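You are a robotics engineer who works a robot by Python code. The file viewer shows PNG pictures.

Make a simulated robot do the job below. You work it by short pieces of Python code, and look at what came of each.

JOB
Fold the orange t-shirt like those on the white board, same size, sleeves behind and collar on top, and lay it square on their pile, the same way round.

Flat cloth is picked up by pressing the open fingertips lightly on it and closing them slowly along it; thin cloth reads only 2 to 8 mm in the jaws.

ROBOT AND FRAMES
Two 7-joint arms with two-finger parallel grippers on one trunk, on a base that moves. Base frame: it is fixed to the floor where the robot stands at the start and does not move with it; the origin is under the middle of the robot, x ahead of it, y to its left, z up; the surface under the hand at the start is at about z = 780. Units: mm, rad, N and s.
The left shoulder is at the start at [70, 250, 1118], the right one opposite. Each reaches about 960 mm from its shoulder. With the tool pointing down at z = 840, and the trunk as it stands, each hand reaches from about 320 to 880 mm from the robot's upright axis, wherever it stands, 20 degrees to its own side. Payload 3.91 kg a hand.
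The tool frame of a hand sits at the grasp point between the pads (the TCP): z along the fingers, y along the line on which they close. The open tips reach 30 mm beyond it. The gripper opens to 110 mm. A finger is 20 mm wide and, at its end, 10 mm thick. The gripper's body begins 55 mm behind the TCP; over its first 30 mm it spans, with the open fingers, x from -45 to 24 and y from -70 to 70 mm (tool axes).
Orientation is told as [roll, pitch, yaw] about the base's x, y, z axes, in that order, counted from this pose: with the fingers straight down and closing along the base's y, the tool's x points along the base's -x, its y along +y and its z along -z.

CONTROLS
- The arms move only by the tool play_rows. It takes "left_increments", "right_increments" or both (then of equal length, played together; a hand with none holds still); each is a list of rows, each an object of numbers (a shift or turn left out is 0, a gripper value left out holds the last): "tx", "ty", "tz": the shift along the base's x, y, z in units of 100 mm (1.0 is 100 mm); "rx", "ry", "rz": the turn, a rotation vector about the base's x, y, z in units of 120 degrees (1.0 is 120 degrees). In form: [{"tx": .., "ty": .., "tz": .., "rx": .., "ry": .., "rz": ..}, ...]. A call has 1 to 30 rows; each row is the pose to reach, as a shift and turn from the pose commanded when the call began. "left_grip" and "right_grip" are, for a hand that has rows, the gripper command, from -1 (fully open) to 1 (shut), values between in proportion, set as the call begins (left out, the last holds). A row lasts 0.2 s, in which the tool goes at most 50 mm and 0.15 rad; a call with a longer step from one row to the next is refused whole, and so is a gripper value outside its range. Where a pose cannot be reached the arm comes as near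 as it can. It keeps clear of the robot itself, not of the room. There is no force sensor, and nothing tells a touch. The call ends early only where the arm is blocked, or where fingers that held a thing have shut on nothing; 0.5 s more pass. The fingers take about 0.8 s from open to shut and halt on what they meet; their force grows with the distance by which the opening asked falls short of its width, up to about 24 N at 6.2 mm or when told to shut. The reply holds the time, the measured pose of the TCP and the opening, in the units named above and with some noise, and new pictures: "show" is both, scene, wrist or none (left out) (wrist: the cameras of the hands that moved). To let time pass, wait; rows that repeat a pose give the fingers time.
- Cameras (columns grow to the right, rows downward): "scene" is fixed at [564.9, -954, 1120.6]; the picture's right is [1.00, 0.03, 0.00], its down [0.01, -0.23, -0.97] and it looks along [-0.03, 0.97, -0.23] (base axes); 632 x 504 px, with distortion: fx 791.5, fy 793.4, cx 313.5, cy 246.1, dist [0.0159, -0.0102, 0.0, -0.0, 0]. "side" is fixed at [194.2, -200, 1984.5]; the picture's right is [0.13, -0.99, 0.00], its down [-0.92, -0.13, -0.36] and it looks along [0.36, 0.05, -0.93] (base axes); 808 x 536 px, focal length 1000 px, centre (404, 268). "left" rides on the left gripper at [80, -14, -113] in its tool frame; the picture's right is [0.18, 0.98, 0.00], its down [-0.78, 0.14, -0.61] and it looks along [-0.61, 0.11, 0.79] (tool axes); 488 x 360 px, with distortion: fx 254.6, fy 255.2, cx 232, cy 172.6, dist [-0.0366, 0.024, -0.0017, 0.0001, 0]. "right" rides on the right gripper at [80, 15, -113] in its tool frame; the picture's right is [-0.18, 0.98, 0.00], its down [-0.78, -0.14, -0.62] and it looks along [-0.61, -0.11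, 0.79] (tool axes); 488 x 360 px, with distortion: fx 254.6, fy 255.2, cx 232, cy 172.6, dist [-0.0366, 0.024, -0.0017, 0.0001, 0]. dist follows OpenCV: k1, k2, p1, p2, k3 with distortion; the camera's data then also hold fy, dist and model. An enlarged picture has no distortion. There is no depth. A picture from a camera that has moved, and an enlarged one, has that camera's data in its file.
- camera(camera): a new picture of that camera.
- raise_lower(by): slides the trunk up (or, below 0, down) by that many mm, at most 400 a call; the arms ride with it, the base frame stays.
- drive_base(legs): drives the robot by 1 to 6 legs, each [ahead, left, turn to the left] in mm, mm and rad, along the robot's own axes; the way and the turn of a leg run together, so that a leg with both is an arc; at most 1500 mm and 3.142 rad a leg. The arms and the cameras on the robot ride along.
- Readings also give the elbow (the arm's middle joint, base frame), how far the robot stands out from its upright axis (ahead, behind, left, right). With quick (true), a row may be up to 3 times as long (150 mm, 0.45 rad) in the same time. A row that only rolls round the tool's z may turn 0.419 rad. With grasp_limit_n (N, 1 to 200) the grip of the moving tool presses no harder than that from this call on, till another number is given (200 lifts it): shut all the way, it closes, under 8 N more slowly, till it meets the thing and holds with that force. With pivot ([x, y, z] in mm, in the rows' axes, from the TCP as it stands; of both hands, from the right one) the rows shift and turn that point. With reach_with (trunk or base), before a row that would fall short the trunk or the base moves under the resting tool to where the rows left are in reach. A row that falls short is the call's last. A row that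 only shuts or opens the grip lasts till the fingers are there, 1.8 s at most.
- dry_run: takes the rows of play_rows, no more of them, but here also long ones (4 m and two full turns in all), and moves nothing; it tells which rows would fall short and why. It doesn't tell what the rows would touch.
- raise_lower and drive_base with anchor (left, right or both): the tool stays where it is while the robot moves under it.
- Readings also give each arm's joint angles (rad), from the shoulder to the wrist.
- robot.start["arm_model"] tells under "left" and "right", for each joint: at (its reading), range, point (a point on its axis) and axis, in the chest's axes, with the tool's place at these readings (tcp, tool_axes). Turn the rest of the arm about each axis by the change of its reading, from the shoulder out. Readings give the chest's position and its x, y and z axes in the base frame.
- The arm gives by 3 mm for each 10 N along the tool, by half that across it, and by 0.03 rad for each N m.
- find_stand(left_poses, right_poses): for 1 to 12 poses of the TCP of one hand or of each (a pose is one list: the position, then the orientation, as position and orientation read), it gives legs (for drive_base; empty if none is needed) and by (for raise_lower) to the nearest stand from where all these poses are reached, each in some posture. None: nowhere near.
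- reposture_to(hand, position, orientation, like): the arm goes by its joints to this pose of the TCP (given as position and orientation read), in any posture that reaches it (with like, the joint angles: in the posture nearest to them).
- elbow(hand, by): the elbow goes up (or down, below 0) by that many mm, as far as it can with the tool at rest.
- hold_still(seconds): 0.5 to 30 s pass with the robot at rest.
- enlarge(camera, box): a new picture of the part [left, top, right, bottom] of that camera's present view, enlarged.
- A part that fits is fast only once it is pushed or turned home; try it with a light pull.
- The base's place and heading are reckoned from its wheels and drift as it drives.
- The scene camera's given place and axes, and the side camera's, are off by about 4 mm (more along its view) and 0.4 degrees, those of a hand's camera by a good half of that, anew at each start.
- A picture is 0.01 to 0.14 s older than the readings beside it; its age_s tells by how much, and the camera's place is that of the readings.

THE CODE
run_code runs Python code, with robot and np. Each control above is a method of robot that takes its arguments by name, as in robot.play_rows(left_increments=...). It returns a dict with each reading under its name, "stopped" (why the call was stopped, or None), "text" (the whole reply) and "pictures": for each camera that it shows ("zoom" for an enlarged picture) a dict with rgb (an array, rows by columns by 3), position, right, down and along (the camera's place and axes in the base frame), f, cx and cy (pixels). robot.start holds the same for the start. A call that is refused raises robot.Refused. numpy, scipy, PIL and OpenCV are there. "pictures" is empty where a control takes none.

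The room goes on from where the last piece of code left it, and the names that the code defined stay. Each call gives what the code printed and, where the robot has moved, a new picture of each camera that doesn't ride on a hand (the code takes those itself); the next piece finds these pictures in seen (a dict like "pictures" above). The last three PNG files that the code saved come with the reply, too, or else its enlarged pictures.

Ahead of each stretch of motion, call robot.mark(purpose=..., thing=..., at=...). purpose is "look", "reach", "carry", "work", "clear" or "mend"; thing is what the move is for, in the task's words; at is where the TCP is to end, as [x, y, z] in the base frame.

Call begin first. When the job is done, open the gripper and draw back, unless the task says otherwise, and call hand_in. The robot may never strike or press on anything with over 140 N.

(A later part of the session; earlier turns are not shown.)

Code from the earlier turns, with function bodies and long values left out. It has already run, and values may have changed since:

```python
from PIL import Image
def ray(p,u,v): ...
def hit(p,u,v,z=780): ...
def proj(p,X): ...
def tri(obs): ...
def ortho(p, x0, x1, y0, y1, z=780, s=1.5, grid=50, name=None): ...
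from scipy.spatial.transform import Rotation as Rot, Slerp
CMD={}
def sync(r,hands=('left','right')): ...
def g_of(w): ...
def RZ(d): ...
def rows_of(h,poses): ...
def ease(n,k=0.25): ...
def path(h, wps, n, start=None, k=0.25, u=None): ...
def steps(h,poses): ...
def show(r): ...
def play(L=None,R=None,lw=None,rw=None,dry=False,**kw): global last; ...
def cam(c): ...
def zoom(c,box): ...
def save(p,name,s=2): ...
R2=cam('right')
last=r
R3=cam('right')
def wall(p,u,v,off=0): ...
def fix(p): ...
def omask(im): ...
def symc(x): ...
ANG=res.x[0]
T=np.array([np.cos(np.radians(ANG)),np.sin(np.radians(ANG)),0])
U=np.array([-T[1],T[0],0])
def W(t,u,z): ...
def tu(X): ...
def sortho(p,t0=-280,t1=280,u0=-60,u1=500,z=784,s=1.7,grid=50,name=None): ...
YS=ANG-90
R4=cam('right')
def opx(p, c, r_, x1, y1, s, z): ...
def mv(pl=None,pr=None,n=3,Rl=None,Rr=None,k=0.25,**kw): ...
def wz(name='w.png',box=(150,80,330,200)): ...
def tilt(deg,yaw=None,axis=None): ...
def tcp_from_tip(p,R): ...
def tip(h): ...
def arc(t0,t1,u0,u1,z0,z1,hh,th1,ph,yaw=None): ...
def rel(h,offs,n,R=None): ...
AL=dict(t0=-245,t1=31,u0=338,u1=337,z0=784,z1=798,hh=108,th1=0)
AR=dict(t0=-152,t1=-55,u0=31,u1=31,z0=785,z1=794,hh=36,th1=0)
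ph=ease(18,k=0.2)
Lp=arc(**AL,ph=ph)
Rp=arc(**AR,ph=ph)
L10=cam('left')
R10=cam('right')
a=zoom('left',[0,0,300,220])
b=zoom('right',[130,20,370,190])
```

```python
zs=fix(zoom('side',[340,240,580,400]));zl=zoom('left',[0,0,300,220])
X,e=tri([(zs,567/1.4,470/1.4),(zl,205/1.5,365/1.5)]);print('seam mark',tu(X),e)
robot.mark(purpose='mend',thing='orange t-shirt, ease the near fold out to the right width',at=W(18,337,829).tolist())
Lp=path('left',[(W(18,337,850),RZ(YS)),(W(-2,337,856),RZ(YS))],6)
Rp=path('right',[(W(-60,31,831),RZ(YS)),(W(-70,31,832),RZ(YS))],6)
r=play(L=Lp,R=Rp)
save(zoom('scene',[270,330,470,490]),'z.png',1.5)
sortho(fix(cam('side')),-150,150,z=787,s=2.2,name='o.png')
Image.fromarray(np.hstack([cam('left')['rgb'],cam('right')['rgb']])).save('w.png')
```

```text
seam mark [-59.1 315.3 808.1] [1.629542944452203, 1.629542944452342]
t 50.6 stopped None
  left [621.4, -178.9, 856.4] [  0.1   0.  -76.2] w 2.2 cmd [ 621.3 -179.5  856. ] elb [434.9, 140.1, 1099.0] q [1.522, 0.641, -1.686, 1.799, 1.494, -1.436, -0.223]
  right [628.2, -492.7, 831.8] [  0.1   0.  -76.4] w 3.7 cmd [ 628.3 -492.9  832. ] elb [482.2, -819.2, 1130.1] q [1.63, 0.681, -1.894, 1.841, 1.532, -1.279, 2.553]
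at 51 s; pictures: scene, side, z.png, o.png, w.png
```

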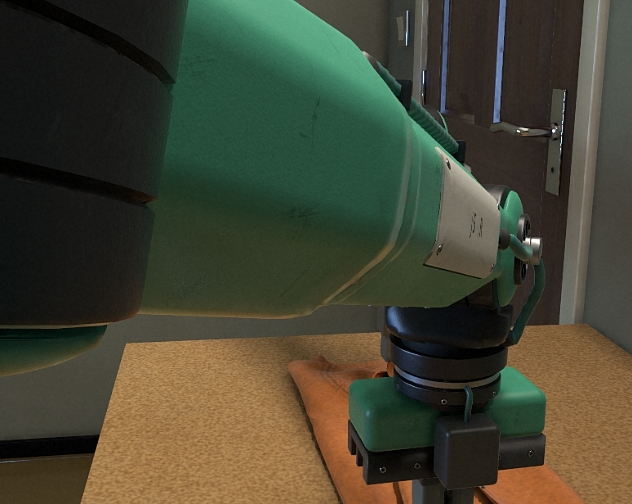

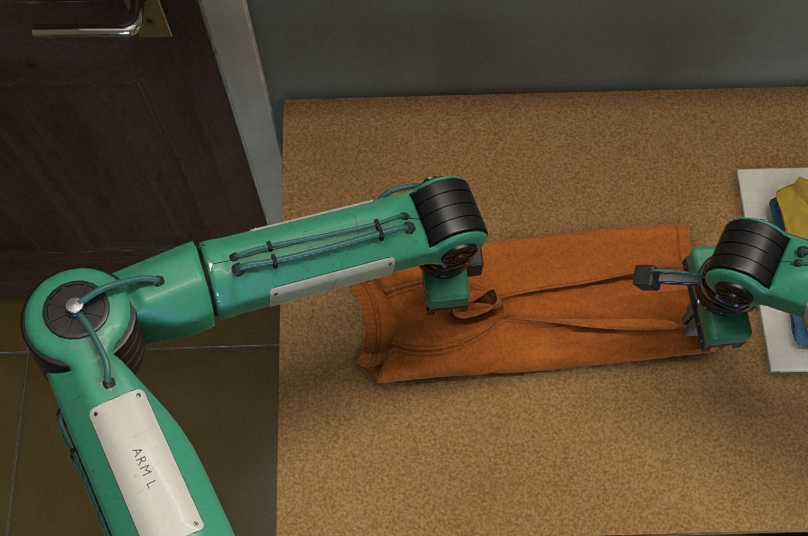

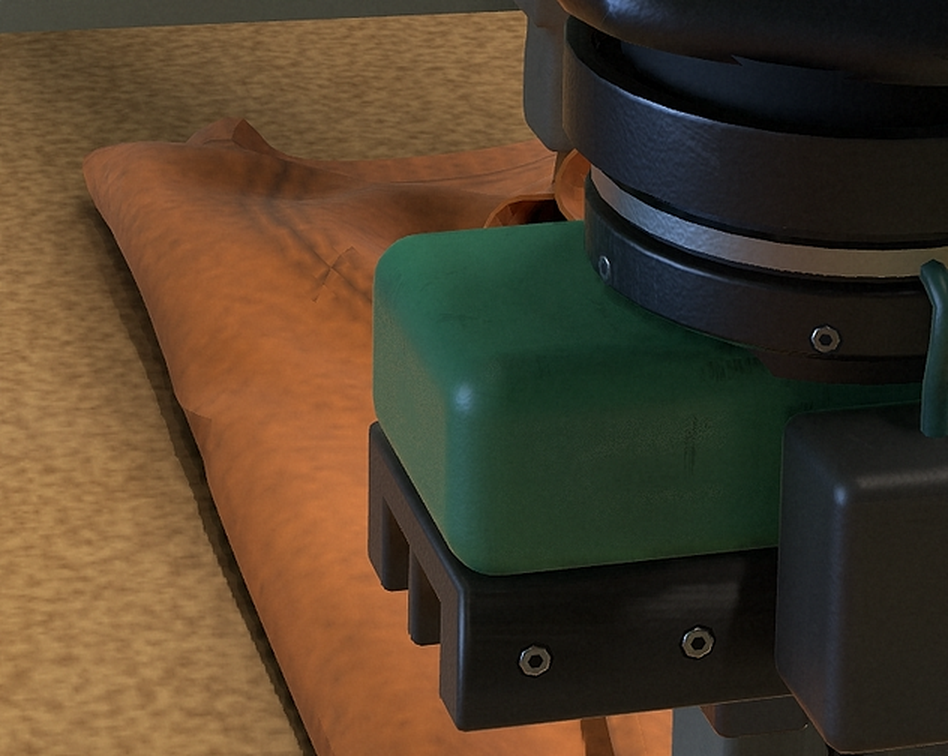

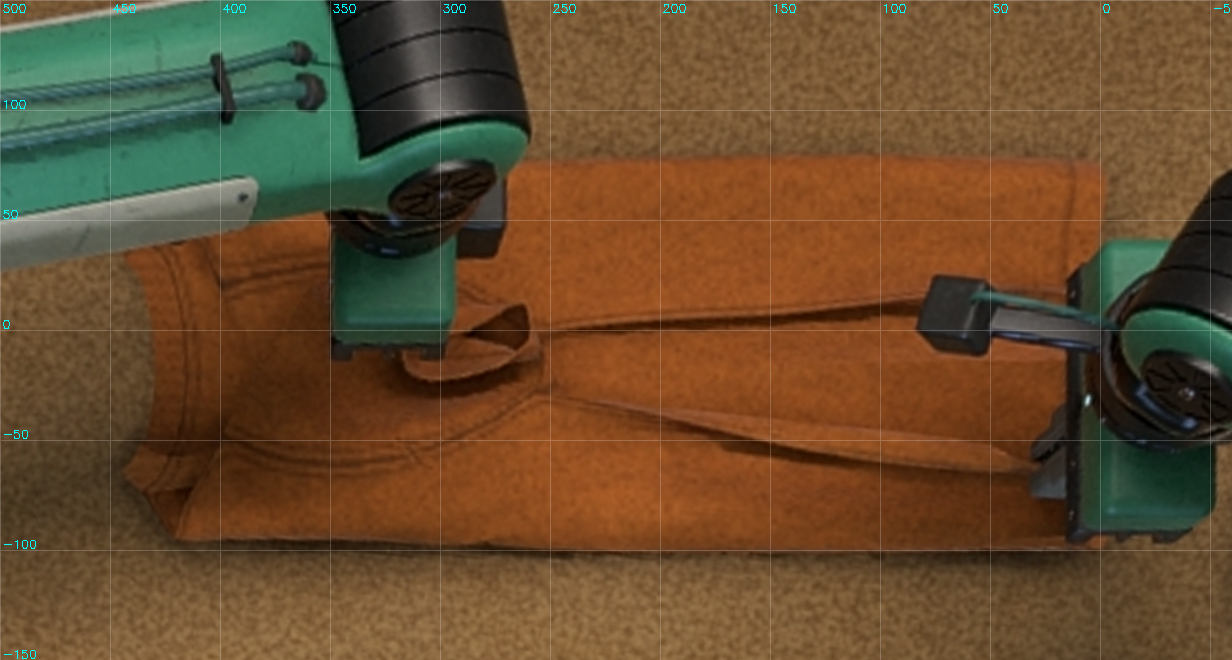

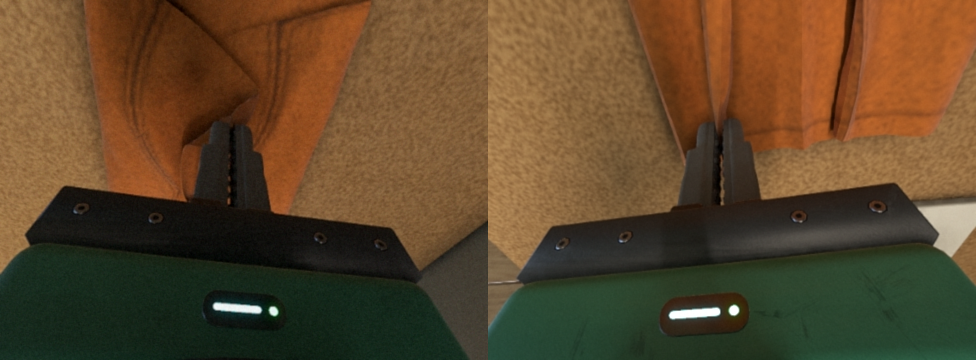

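```python
robot.mark(purpose='work',thing='orange t-shirt, lay the near flap down',at=W(26,337,829).tolist())
Lp=path('left',[(W(16,337,844),RZ(YS)),(W(26,337,829),RZ(YS))],5)
Rp=path('right',[(W(-65,31,827),RZ(YS))],5)
r=play(L=Lp,R=Rp)
robot.mark(purpose='clear',thing='orange t-shirt, near flap',at=W(75,345,885).tolist())
r=mv(W(27,337,829),W(-64,31,827.5),n=1,lw=15,rw=15)
w0=np.hstack([cam('left')['rgb'],cam('right')['rgb']])
Lp=path('left',[(W(62,335,829),RZ(YS)),(W(75,345,885),RZ(YS))],8)
Rp=path('right',[(W(-34,31,827.5),RZ(YS)),(W(-28,40,885),RZ(YS))],8)
r=play(L=Lp,R=Rp)
L11=cam('left');R11=cam('right')
Image.fromarray(np.vstack([w0,np.hstack([L11['rgb'],R11['rgb']])])).save('w.png')
sortho(fix(cam('side')),-150,150,z=787,s=2.2,name='o.png')
save(zoom('scene',[270,330,470,490]),'z.png',1.5)
```

```text
t 52.1 stopped None
  left [648.3, -172.6, 829.1] [  0.    0.  -76.2] w 2.5 cmd [ 648.5 -172.8  829. ] elb [441.0, 130.1, 1089.0] q [1.496, 0.609, -1.714, 1.693, 1.482, -1.393, -0.293]
  right [633.5, -490.7, 827.1] [  0.1   0.  -76.4] w 3.7 cmd [ 633.1 -491.7  827. ] elb [485.0, -814.9, 1126.8] q [1.621, 0.668, -1.894, 1.82, 1.531, -1.276, 2.545]
t 53.0 stopped None
  left [649.7, -172.6, 829.1] [  0.    0.  -76.2] w 15.5 cmd [ 649.5 -172.6  829. ] elb [442.0, 129.0, 1087.9] q [1.494, 0.607, -1.712, 1.688, 1.482, -1.393, -0.297]
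  right [634.5, -490.6, 827.0] [  0.1   0.  -76.4] w 14.6 cmd [ 634.1 -491.5  827.5] elb [485.0, -814.9, 1126.8] q [1.621, 0.668, -1.894, 1.817, 1.532, -1.276, 2.541]
t 55.2 stopped None
  left [694.4, -152.9, 885.0] [  0.    0.  -76.2] w 15.5 cmd [ 694.2 -153.4  885. ] elb [446.0, 124.1, 1114.1] q [1.566, 0.592, -1.665, 1.557, 1.566, -1.471, -0.424]
  right [666.9, -473.7, 884.2] [  0.    0.  -76.3] w 14.6 cmd [ 666.9 -474.2  885. ] elb [495.2, -795.9, 1153.0] q [1.689, 0.614, -1.838, 1.721, 1.635, -1.36, 2.48]
at 55 s; pictures: scene, side, w.png, o.png, z.png
```

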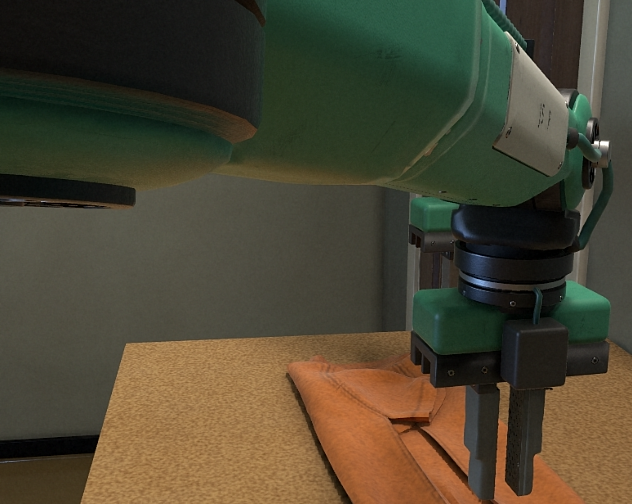

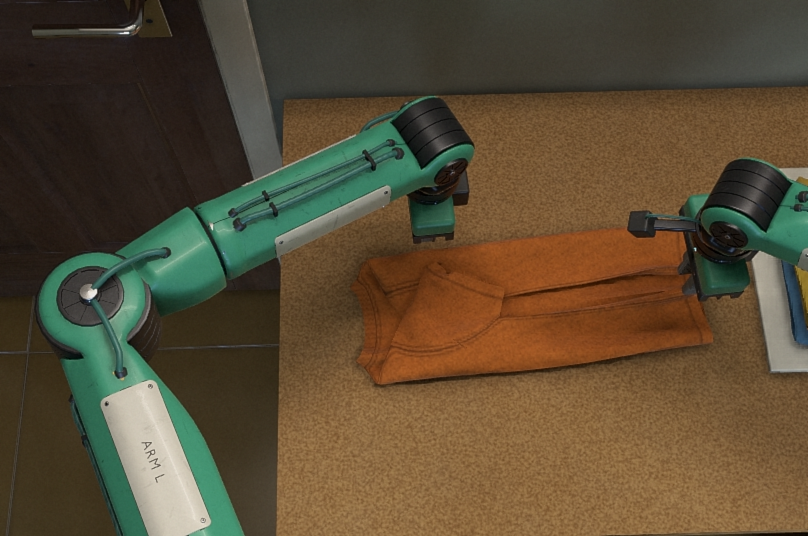

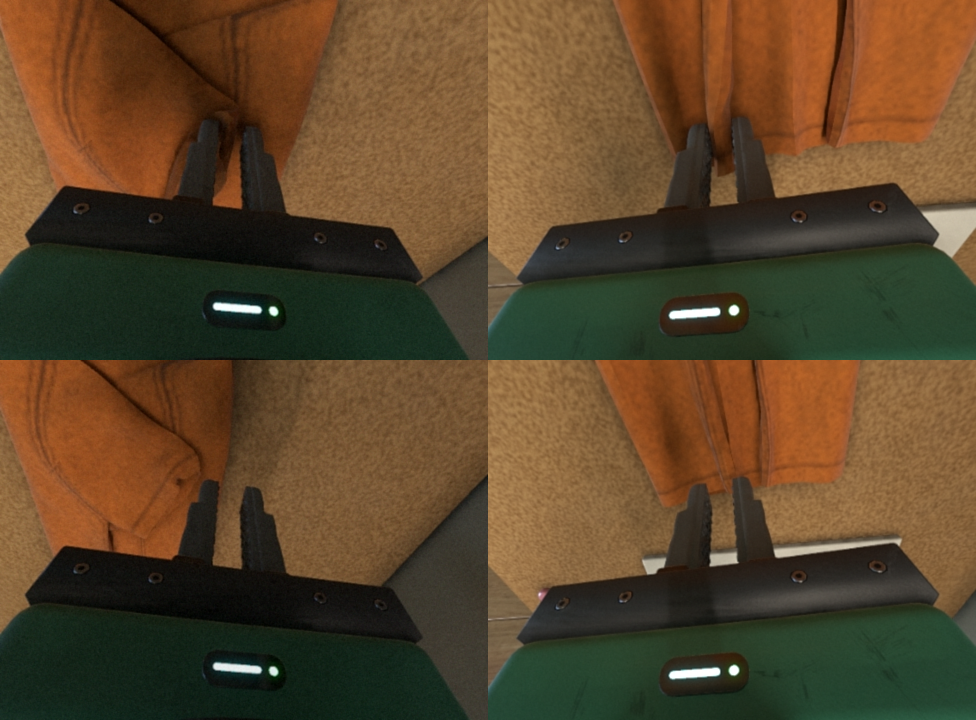

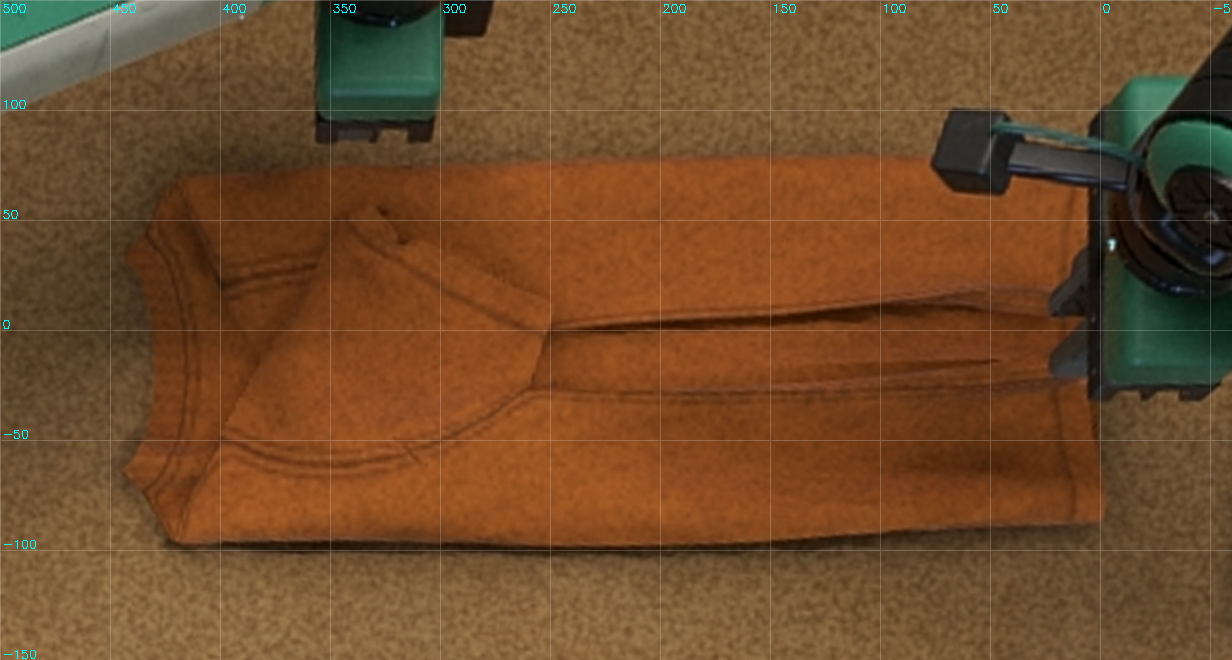

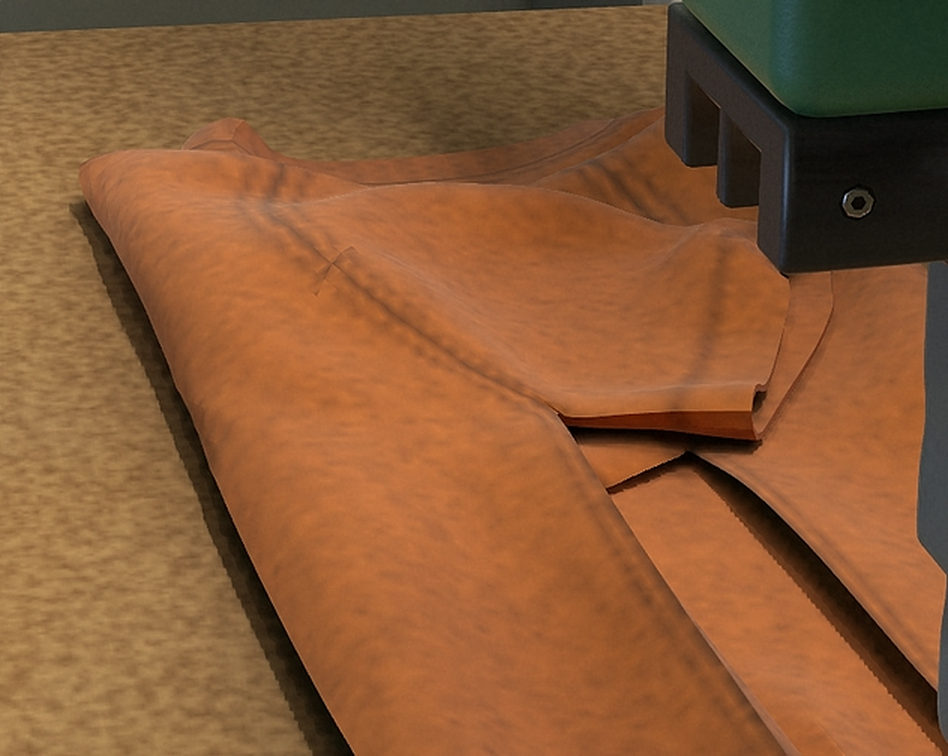

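```python
def HR(h,tl,lean=8,rot=0):
    # closing along U, cameras outward; tl>0: fingers point to +U (body leans to -U); lean: bodies apart
    s=1 if h=='left' else -1
    return RZ(rot)*Rot.from_rotvec(T*np.radians(tl))*Rot.from_rotvec(U*np.radians(s*lean))*RZ(ANG+(180 if h=='left' else 0))
for h in ('left','right'):
    R_=HR(h,7);print(h,'finger dir t,u',R_.apply([0,0,-1])@T,R_.apply([0,0,-1])@U,'cam side',R_.apply([-1,0,0])@T)
def pose6(tp,R_): return list(map(float,tcp_from_tip(tp,R_)))+list(map(float,R_.as_euler('xyz')))
LP=[pose6(W(54,15,786),HR('left',7)),pose6(W(50,460,800),HR('left',0)),pose6([840,-620,1060],HR('left',-38,rot=88)),pose6([635,-662,845],HR('left',-30,rot=88))]
RP=[pose6(W(-66,15,786),HR('right',7)),pose6(W(-70,460,800),HR('right',0)),pose6([865,-738,1060],HR('right',-38,rot=88)),pose6([660,-780,845],HR('right',-30,rot=88))]
print(robot.find_stand(left_poses=LP,right_poses=RP)['text'])
print('finger dir at pile',HR('left',-38,rot=88).apply([0,0,-1])*100)
# teal box
print('box foot near',hit(R4,538/2,288/2,782),hit(R4,728/2,272/2,782))
o,d=ray(R4,772/2,323/2);print('box side top',[o+d*(y-o[1])/d[1] for y in (-790,-800,-810)])
for uv in [(790,28),(840,120),(806,205),(822,298),(744,345),(752,2)]:
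    o,d=ray(R2,uv[0]/2,uv[1]/2);print(uv,[o+d*(z_-o[2])/d[2] for z_ in (1000,1050,1110)])
im=np.hstack([R2['rgb'][200:300,400:488],R3['rgb'][200:300,400:488]]);Image.fromarray((255*(im/255)**0.6).astype('u1')).resize((1056,600),Image.LANCZOS).save('z.png')
```

```text
left finger dir t,u -0.13917310096006547 0.12068331933261864 cam side 0.9902680687415705
right finger dir t,u 0.13917310096006547 0.12068331933261865 cam side -0.9902680687415705
legs: None
by: None
finger dir at pile [ 62.5  -1.2 -78. ]
box foot near [ 850.2 -823.5  782. ] [1022.6 -795.8  782. ]
box side top [array([1017.8, -790. ,  871. ]), array([1029.8, -800. ,  856. ]), array([1041.7, -810. ,  841. ])]
(790, 28) [array([ 751.8, -674.3, 1000. ]), array([ 705.7, -616. , 1050. ]), array([ 650.4, -545.9, 1110. ])]
(840, 120) [array([ 843.3, -770.2, 1000. ]), array([ 775. , -688.6, 1050. ]), array([ 693. , -590.7, 1110. ])]
(806, 205) [array([ 906.5, -914.9, 1000. ]), array([ 822.9, -798.2, 1050. ]), array([ 722.5, -658.1, 1110. ])]
(822, 298) [array([ 1194.1, -1340.8,  1000. ]), array([ 1040.7, -1120.8,  1050. ]), array([ 856.6, -856.7, 1110. ])]
(744, 345) [array([ 1269.5, -1786.9,  1000. ]), array([ 1097.8, -1458.7,  1050. ]), array([  891.8, -1064.7,  1110. ])]
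(752, 2) [array([ 720.5, -653.2, 1000. ]), array([ 682., -600., 1050.]), array([ 635.8, -536.1, 1110. ])]
at 55 s; pictures: scene, side, z.png
```

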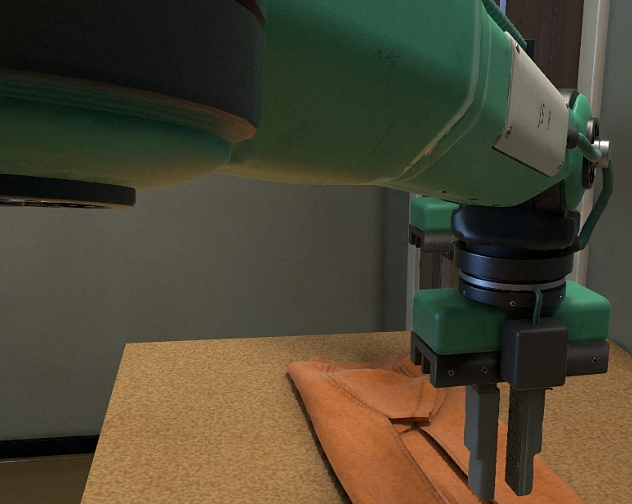

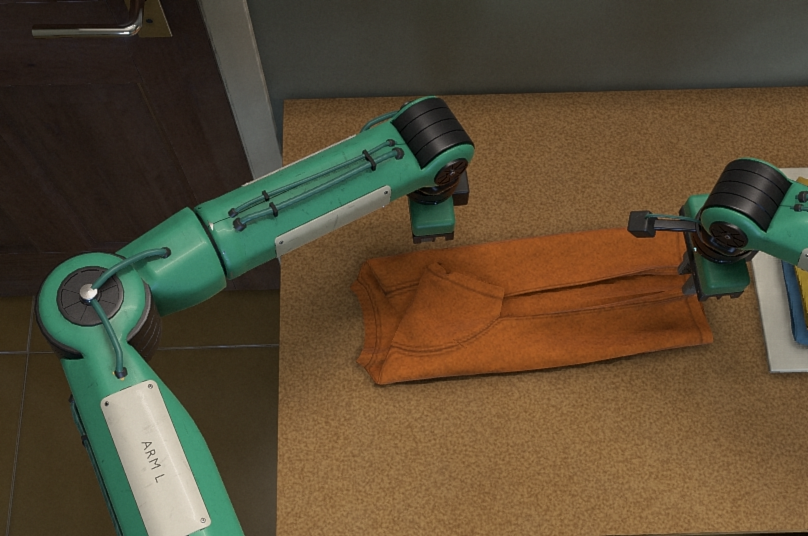

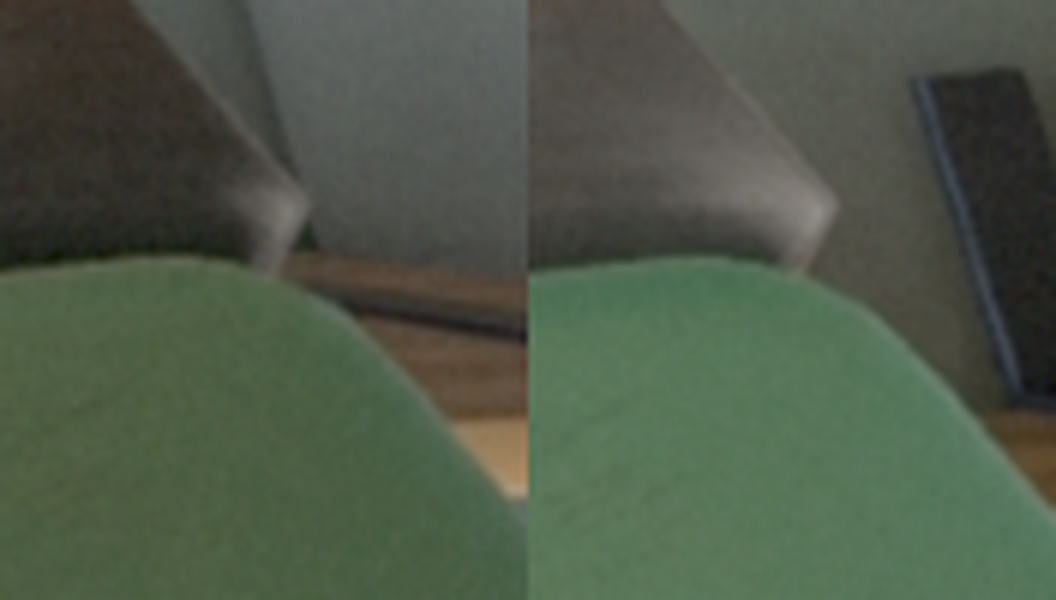

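```python
o,d=ray(R2,482,272);print('shelf front',o+d*(1313-o[2])/d[2])
from scipy.optimize import least_squares
AM=robot.start['arm_model']
def fk(h,q):
    m=AM[h];Rr=np.eye(3);tt=np.zeros(3);pts=[]
    for i in range(7):
        p_=np.array(m['point'][i]);a=np.array(m['axis'][i]);a=a/np.linalg.norm(a)
        pts.append(Rr@p_+tt)
        Ri=Rot.from_rotvec(a*(q[i]-m['at'][i])).as_matrix()
        tt=tt+Rr@(p_-Ri@p_);Rr=Rr@Ri
    return Rr@np.array(m['tcp'])+tt,Rr@np.array(m['tool_axes']).T,np.array(pts)
R0m=np.diag([-1.,1,-1])
def ik(h,p_,R_,stand,q0,ez=None,zc=1118):
    Rs=RZ(stand[2]).as_matrix();c=np.array([stand[0],stand[1],zc])+Rs@np.array([4.,-2,0])
    pt=Rs.T@(p_-c);Rt_=Rs.T@R_.as_matrix()@R0m
    lo,hi=np.array(AM[h]['range']).T
    def f(q):
        x,Rm,pts=fk(h,q)
        e=np.r_[x-pt,200*Rot.from_matrix(Rm@Rt_.T).as_rotvec(),0.02*(q-q0)]
        if ez is not None:e=np.r_[e,0.02*(pts[3][2]+zc-ez)]
        return e
    s=least_squares(f,np.clip(q0,lo+1e-3,hi-1e-3),bounds=(lo,hi))
    pts=fk(h,s.x)[2]@Rs.T+c
    return s.x,np.linalg.norm(s.fun[:6]),pts,np.minimum(s.x-lo,hi-s.x)
np.set_printoptions(precision=2,suppress=True)
for h in ('left','right'):
    q=np.array(last[h+'_joint angles']);qq,e,pts,mg=ik(h,CMD[h][0],CMD[h][1],(64.8,-357.8,3.4),q,ez=last[h+'_elbow'][2]);print(h,qq,q,round(e,2),pts[3],last[h+'_elbow'])
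for stand in [(82,-420,-4)]:
    for h,PP in (('left',LP),('right',RP)):
        q=np.array(last[h+'_joint angles'])
        q[6]+=-1.5
        for i,p6 in enumerate(PP):
            if i==2:q[6]+=1.5*(1 if h=='left' else -1)
            q,e,pts,mg=ik(h,np.array(p6[:3]),Rot.from_euler('xyz',p6[3:]),stand,q,ez=1150)
            print(h,i,q,'err',round(e,1),'elb',pts[3].round(),'wrist',pts[5].round(),'margin',mg.min().round(2))
for i in range(4):
    print(i,repr(robot.find_stand(left_poses=[LP[i]],right_poses=[RP[i]])['text']))
```

```text
shelf front [ 910.3 -857.3 1313. ]
left [ 1.56  0.59 -1.68  1.55  1.57 -1.46 -0.43] [ 1.57  0.59 -1.67  1.56  1.57 -1.47 -0.42] 0.0 [ 449.76  122.29 1114.1 ] [446.0, 124.1, 1114.1]
right [ 1.68  0.61 -1.84  1.71  1.64 -1.35  2.47] [ 1.69  0.61 -1.84  1.72  1.64 -1.36  2.48] 0.0 [ 499.07 -795.16 1153.  ] [495.2, -795.9, 1153.0]
left 0 [ 1.68 -0.06 -2.24  0.92  2.18 -1.3  -2.03] err 0.0 elb [ 562. -244. 1150.] wrist [ 789. -497. 1002.] margin 0.33
left 1 [ 1.78  1.1  -2.12  1.73  1.73 -1.29 -2.27] err 0.0 elb [ 388.  158. 1150.] wrist [ 672.  -40. 1018.] margin 0.44
left 2 [ 1.64 -0.17 -1.33  0.96  0.88 -1.51 -0.27] err 0.0 elb [ 552. -289. 1150.] wrist [ 702. -617. 1232.] margin 0.23
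left 3 [ 1.67 -0.21 -1.89  1.46  1.15 -1.32  0.46] err 0.0 elb [ 547. -303. 1150.] wrist [ 522. -654. 1034.] margin 0.19
right 0 [ 1.67  0.45 -2.02  1.8   1.51 -0.98  1.06] err 0.0 elb [ 489. -857. 1150.] wrist [ 612. -541. 1002.] margin 0.55
right 1 [ 1.26 -0.4  -1.57  1.28  1.12 -1.4   1.36] err 51.1 elb [ 488. -524. 1008.] wrist [ 495. -154. 1013.] margin 0.0
right 2 [ 1.66  0.76 -1.42  1.34  1.53 -1.12 -1.3 ] err 0.0 elb [ 416. -957. 1150.] wrist [ 740. -795. 1232.] margin 0.89
right 3 [ 1.8   1.16 -2.09  1.96  1.36 -0.73 -1.  ] err 0.0 elb [  280. -1046.  1150.] wrist [ 560. -832. 1034.] margin 0.48
0 'legs: [[75.0, -75.0, 0.0], [0.0, 0.0, -0.262]]\nby: 0.0'
1 'legs: [[75.0, 0.0, 0.0]]\nby: 0.0'
2 'legs: [[75.0, -75.0, 0.0], [0.0, 0.0, -0.262]]\nby: 0.0'
3 'legs: [[75.0, -75.0, 0.0]]\nby: 0.0'
at 55 s; pictures: scene, side
```

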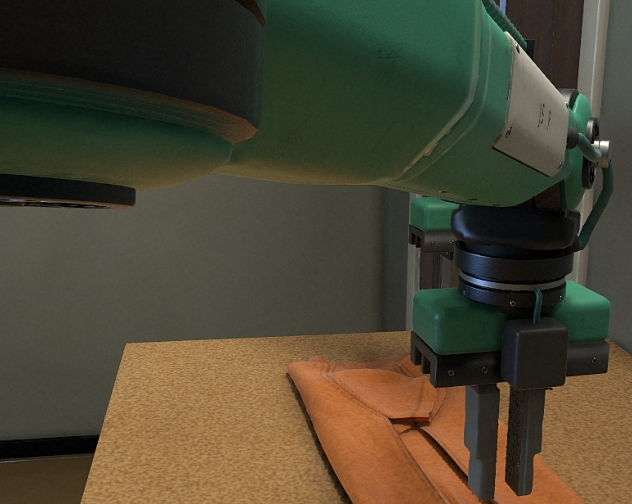

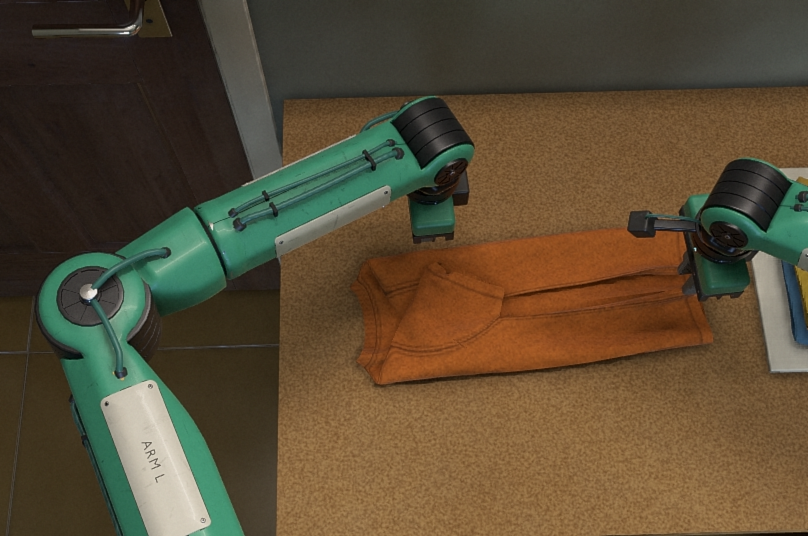

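```python
def PZ(tp,R_): return (tcp_from_tip(tp,R_),R_)
SEQ={'left':[PZ(W(54,15,786),HR('left',7)),PZ(W(50,445,802),HR('left',10)),PZ(W(54,235,792),HR('left',5)),PZ([840,-620,1060],HR('left',-38,rot=88)),PZ([625,-662,845],HR('left',-30,rot=88))],
     'right':[PZ(W(-66,15,786),HR('right',7)),PZ(W(-70,445,802),HR('right',10)),PZ(W(-70,235,792),HR('right',5)),PZ([865,-738,1060],HR('right',-38,rot=88)),PZ([650,-780,845],HR('right',-30,rot=88))]}
Q0={'left':[[1.68,-0.06,-2.0,0.92,2.0,-1.3,-2.03],[1.78,1.1,-2.12,1.73,1.73,-1.29,-2.27],[1.7,0.5,-2,1.4,1.8,-1.3,-2.1],[1.64,-0.17,-1.33,0.96,0.88,-1.51,-0.27],[1.67,-0.21,-1.89,1.46,1.15,-1.32,0.46]],
    'right':[[1.67,0.45,-2.02,1.8,1.51,-0.98,1.06],[1.5,-0.3,-1.8,1.4,1.3,-1.3,1.36],[1.6,0.1,-1.9,1.7,1.4,-1.1,1.2],[1.66,0.76,-1.42,1.34,1.53,-1.12,-1.3],[1.8,1.16,-2.09,1.96,1.36,-0.73,-1]]}
def score(stand,idx,verbose=False):
    out=[]
    for h in ('left','right'):
        for i in idx:
            p_,R_=SEQ[h][i]
            q,e,pts,mg=ik(h,p_,R_,stand,np.array(Q0[h][i]),ez=1170 if i==3 else 1110)
            m=min(mg.min(),(q[3]-0.45)*0.6)-e/50
            out.append(m)
            if verbose:print(h,i,q,round(e,1),pts[3].round(),round(m,2))
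    return min(out)
import itertools,time
t0=time.time();res=[]
for x,y,th in itertools.product((100,140),(-420,-380,-340),(-8,0,8)):
    res.append(((x,y,th),round(score((x,y,th),(0,1)),2),round(score((x,y,th),(2,3,4)),2)))
for r_ in res:print(r_)
print(time.time()-t0)
```

```text
((100, -420, -8), np.float64(-0.69), np.float64(0.29))
((100, -420, 0), np.float64(-0.0), np.float64(0.14))
((100, -420, 8), np.float64(0.05), np.float64(-0.23))
((100, -380, -8), np.float64(-0.1), np.float64(0.19))
((100, -380, 0), np.float64(0.1), np.float64(0.03))
((100, -380, 8), np.float64(-0.12), np.float64(-0.74))
((100, -340, -8), np.float64(0.05), np.float64(0.09))
((100, -340, 0), np.float64(0.04), np.float64(-0.4))
((100, -340, 8), np.float64(-0.52), np.float64(-1.28))
((140, -420, -8), np.float64(-0.69), np.float64(0.27))
((140, -420, 0), np.float64(-0.0), np.float64(0.12))
((140, -420, 8), np.float64(0.13), np.float64(-0.0))
((140, -380, -8), np.float64(-0.11), np.float64(0.17))
((140, -380, 0), np.float64(0.08), np.float64(0.02))
((140, -380, 8), np.float64(0.05), np.float64(-0.54))
((140, -340, -8), np.float64(0.04), np.float64(0.07))
((140, -340, 0), np.float64(0.17), np.float64(-0.31))
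((140, -340, 8), np.float64(-0.13), np.float64(-1.12))
5.372628927230835
at 55 s; pictures: none, as the robot has not moved
```

```python
SEQ['left'][1]=PZ(W(48,436,805),HR('left',12));SEQ['right'][1]=PZ(W(-70,436,805),HR('right',12))
res=[]
for x,y,th in itertools.product((105,125),(-400,-380,-360),(-8,-5,-2,1)):
    res.append((round(min(score((x,y,th),(0,1)),9),2),round(score((x,y,th),(2,3,4)),2),(x,y,th)))
res.sort(key=lambda a:-min(a[0],a[1]))
for r_ in res[:8]:print(r_)
score(res[0][2],range(5),True)
```

```text
(np.float64(0.09), np.float64(0.08), (105, -360, -5))
(np.float64(0.1), np.float64(0.07), (105, -380, -2))
(np.float64(0.09), np.float64(0.07), (125, -360, -5))
(np.float64(0.11), np.float64(0.06), (105, -400, 1))
(np.float64(0.1), np.float64(0.06), (125, -400, 1))
(np.float64(0.09), np.float64(0.06), (125, -380, -2))
(np.float64(0.05), np.float64(0.12), (105, -400, -2))
(np.float64(0.04), np.float64(0.13), (105, -380, -5))
left 0 [ 1.57 -0.09 -1.98  0.88  1.93 -1.42 -1.9 ] 0.0 [ 587. -206. 1110.] 0.26
left 1 [ 1.56  0.96 -1.82  1.83  1.55 -1.57 -1.92] 0.0 [ 468.  177. 1110.] 0.44
left 2 [ 1.56  0.53 -1.85  1.58  1.68 -1.41 -1.79] 0.0 [ 565.   38. 1110.] 0.6
left 3 [ 1.7  -0.29 -1.42  0.83  0.96 -1.48 -0.22] 0.0 [ 557. -282. 1170.] 0.11
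left 4 [ 1.56 -0.32 -1.79  1.34  1.07 -1.44  0.44] 0.0 [ 555. -294. 1110.] 0.08
right 0 [ 1.56  0.63 -1.87  1.9   1.41 -1.1   0.99] 0.0 [ 467. -864. 1110.] 0.61
right 1 [ 1.56 -0.31 -1.82  1.48  1.45 -1.1   1.52] 0.0 [ 539. -509. 1110.] 0.09
right 2 [ 1.56  0.12 -1.85  1.8   1.37 -1.19  1.42] 0.0 [ 548. -677. 1110.] 0.52
right 3 [ 1.75  0.86 -1.57  1.36  1.67 -1.06 -1.4 ] 0.0 [ 399. -927. 1170.] 0.54
right 4 [ 1.51  1.33 -1.74  1.97  1.42 -0.83 -1.23] 0.0 [  232. -1008.  1110.] 0.55
at 55 s; pictures: none, as the robot has not moved
```

```python
np.set_printoptions(precision=1,suppress=True)
robot.mark(purpose='reach',thing='orange t-shirt, hem',at=W(54,15,816).tolist())
r=robot.drive_base(legs=[[39,-24,-0.094]]);last=r
sync(r);show(r);print(r['robot x, y, heading'],r['chest position'],r['stopped'])
S3=fix(cam('side'));sortho(S3,-150,150,z=787,s=2.2,name='o.png')
Lp=path('left',[(tcp_from_tip(W(54,14,825),HR('left',7)),HR('left',7))],13)
Rp=path('right',[(tcp_from_tip(W(-64,14,825),HR('right',7)),HR('right',7))],13)
r=play(L=Lp,R=Rp,dry=True)
```

```text
t 56.7 stopped None
  left [749.2, -238.0, 885.5] [  0.    0.  -81.7] w 15.5 cmd [ 749.2 -238.   885.5] elb [529.0, 62.1, 1114.1] q [1.566, 0.592, -1.665, 1.557, 1.564, -1.471, -0.424]
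  right [691.4, -554.3, 885.4] [  0.1   0.  -81.8] w 14.6 cmd [ 691.4 -554.3  885.4] elb [489.0, -859.0, 1153.1] q [1.691, 0.614, -1.838, 1.723, 1.635, -1.36, 2.48]
[102.2, -378.9, -0.036] [105.0, -379.8, 1117.4] None
{'left': (np.float64(23.5), 0.141), 'right': (np.float64(7.3), 0.159)}
every row is in reach
at 57 s; pictures: scene, side, o.png
```

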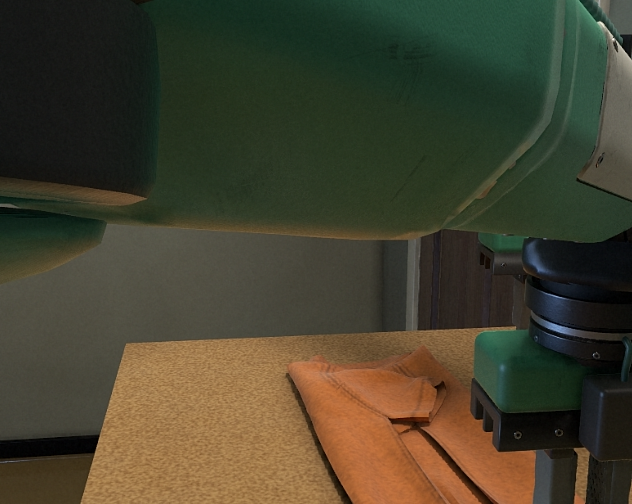

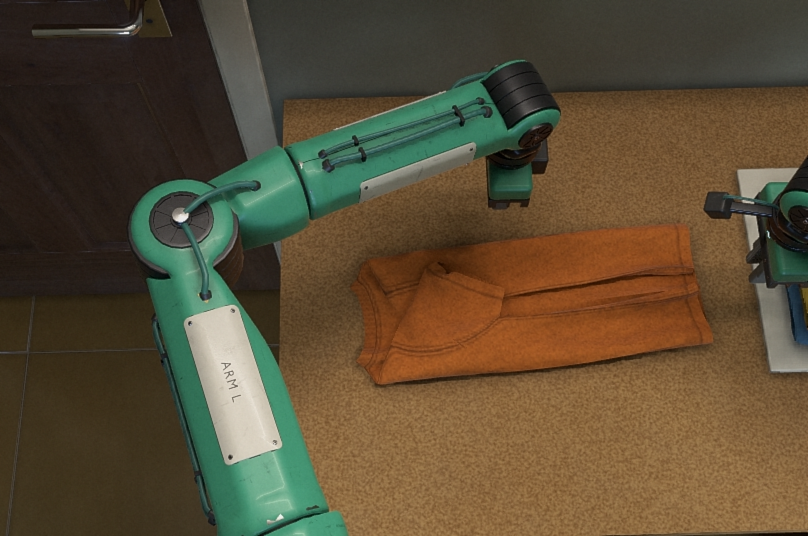

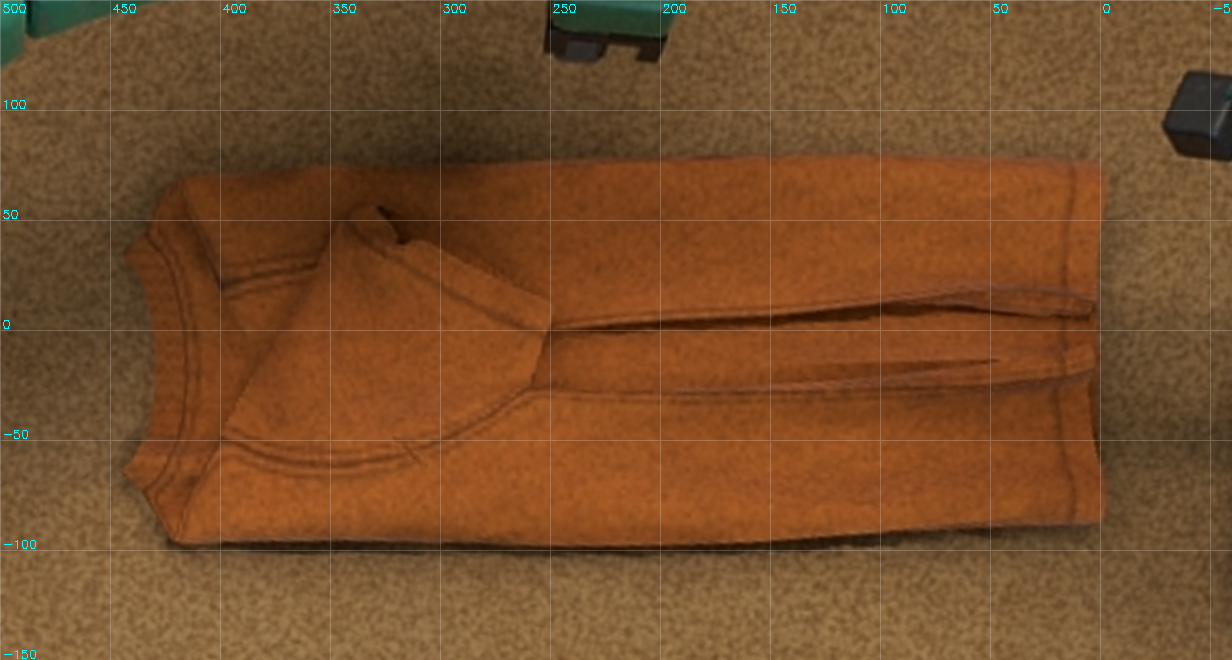

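```python
def TP(h,tp,tl,lean=8,rot=0):
    R_=HR(h,tl,lean,rot);return (tcp_from_tip(tp,R_),R_)
Lp=path('left',[TP('left',W(51,14,822),7)],15)
Rp=path('right',[TP('right',W(-61,14,822),7)],15)
print(steps('left',Lp),steps('right',Rp))
r=play(L=Lp,R=Rp,lw=42,rw=42)
L12=cam('left');R12=cam('right')
Image.fromarray(np.hstack([L12['rgb'],R12['rgb']])).save('w.png')
a=sortho(L12,-110,130,-60,100,z=789,s=3.5,grid=20);b=sortho(R12,-140,100,-60,100,z=789,s=3.5,grid=20)
Image.fromarray(np.hstack([a,b])).save('o2.png')
```

```text
(np.float64(20.5), 0.122) (np.float64(6.3), 0.138)
t 60.2 stopped None
  left [755.0, -483.9, 851.3] [  -7.    -8.1 -165.3] w 42.5 cmd [ 754.7 -483.1  851.5] elb [572.9, -195.1, 1083.0] q [1.482, -0.073, -1.648, 0.908, 1.641, -1.616, -1.876]
  right [638.2, -512.5, 851.1] [ 7.  -8.  12.6] w 41.5 cmd [ 637.9 -511.8  851.5] elb [481.0, -873.1, 1134.0] q [1.634, 0.658, -1.861, 1.944, 1.457, -1.141, 1.042]
at 60 s; pictures: scene, side, w.png, o2.png
```

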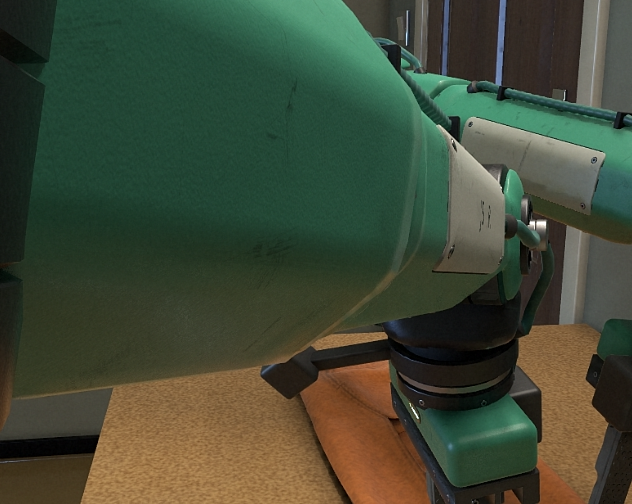

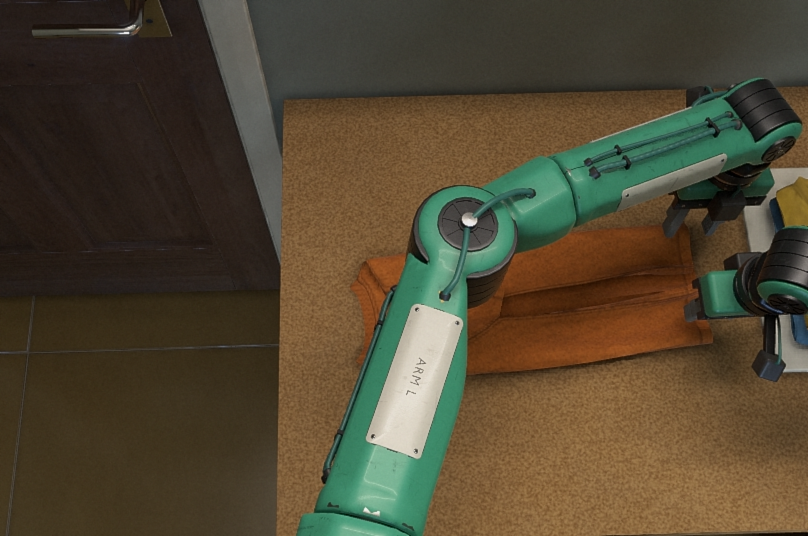

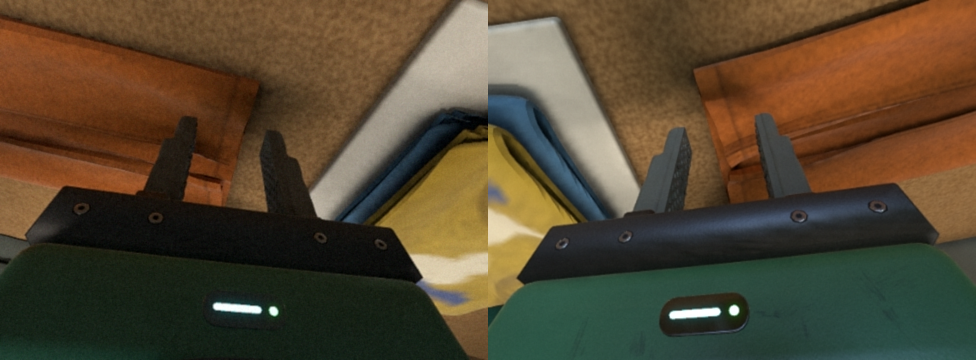

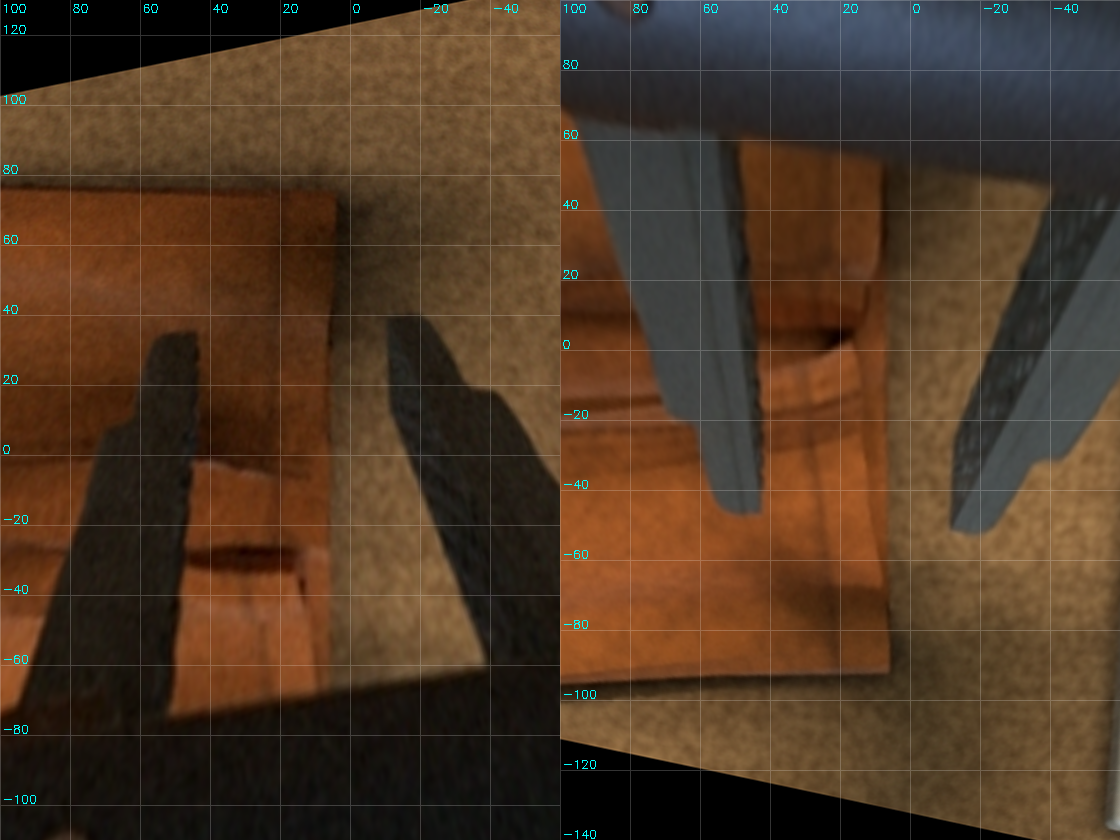

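```python
ZpL=zoom('left',[290,0,488,146]);ZpL2=zoom('left',[290,80,488,330]);ZpR=zoom('right',[0,0,200,290])
def mv2(tl_,tr_,n,**kw):
    return play(L=path('left',[tl_],n),R=path('right',[tr_],n),**kw)
r=mv2(TP('left',W(48,20,786),7),TP('right',W(-64,21,786),7),4)
def mtip(r,h): return tu(np.array(r[h+'_position'])+Rot.from_euler('xyz',r[h+'_orientation']).apply([0,0,-30]))
print(mtip(r,'left'),mtip(r,'right'))
wz(box=(130,50,350,210))
Image.fromarray(np.hstack([ZpL2['rgb'],ZpR['rgb']])).save('z.png')
```

```text
t 61.3 stopped None
  left [751.1, -478.9, 817.3] [  -6.8   -7.9 -165.3] w 42.2 cmd [ 750.4 -478.   815.5] elb [571.0, -190.9, 1063.0] q [1.431, -0.061, -1.66, 0.916, 1.602, -1.574, -1.874]
  right [634.0, -506.3, 817.7] [ 6.9 -8.3 12.6] w 41.5 cmd [ 633.3 -505.7  815.5] elb [485.9, -866.0, 1115.0] q [1.574, 0.635, -1.881, 1.93, 1.384, -1.107, 1.075]
[ 48.5  18.8 787.8] [-63.2  20.1 788.2]
at 61 s; pictures: scene, side, w.png, z.png
```

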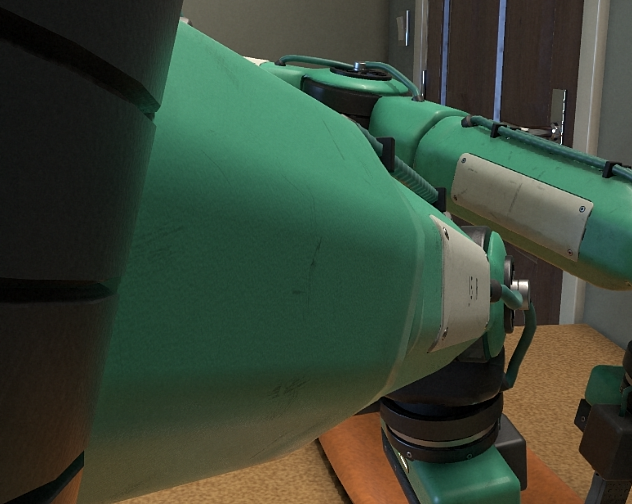

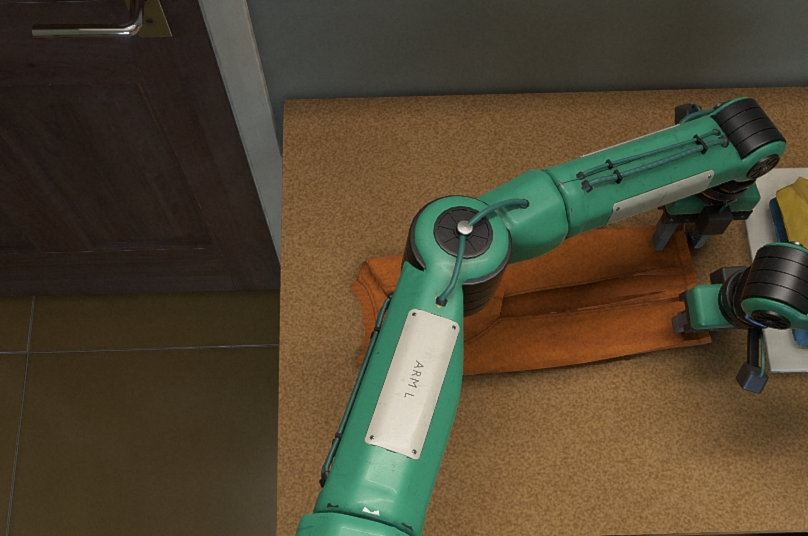

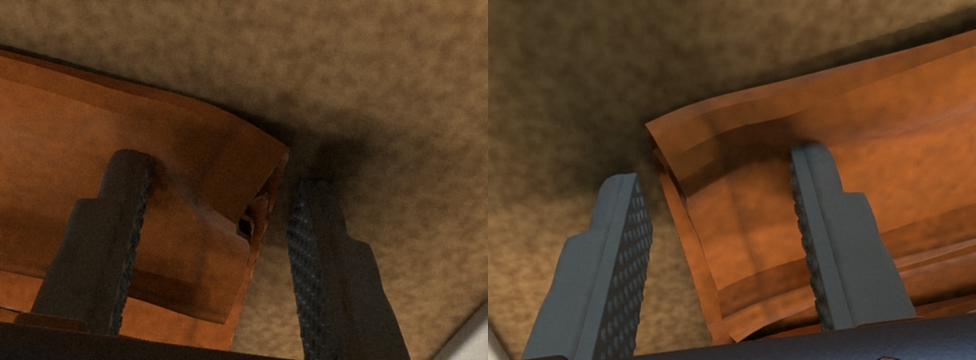

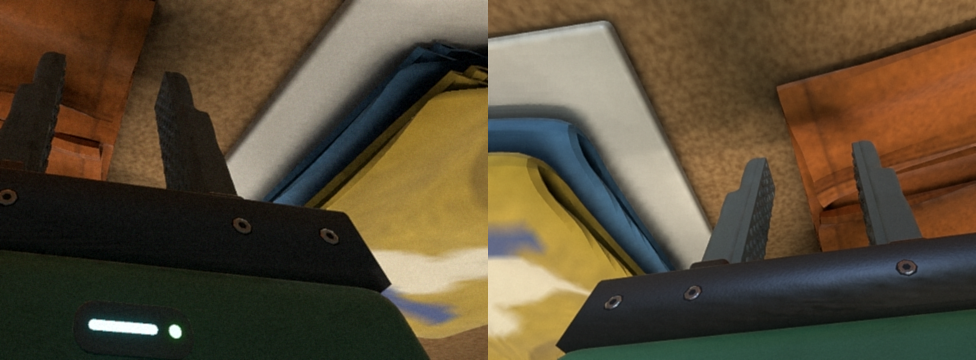

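```python
r=mv2(TP('left',W(48,20,786.3),7),TP('right',W(-64,21,786.5),7),1,lw=0,rw=0,grasp_limit_n=7)
print(mtip(r,'left'),mtip(r,'right'))
wz(box=(130,50,350,210))
sortho(fix(cam('side')),-150,150,z=787,s=2.2,name='o.png')
```

```text
t 64.8 stopped None
  left [750.6, -477.6, 817.0] [  -7.2   -8.1 -165.2] w 6.8 cmd [ 750.4 -478.   815.8] elb [571.1, -192.1, 1062.0] q [1.429, -0.063, -1.658, 0.911, 1.602, -1.583, -1.876]
  right [633.6, -505.5, 817.0] [ 7.4 -7.8 12.8] w 7.4 cmd [ 633.3 -505.7  816. ] elb [486.0, -867.0, 1113.1] q [1.567, 0.637, -1.876, 1.925, 1.396, -1.105, 1.059]
[ 48.2  20.4 787.5] [-63.7  21.3 787.5]
at 65 s; pictures: scene, side, w.png, o.png
```

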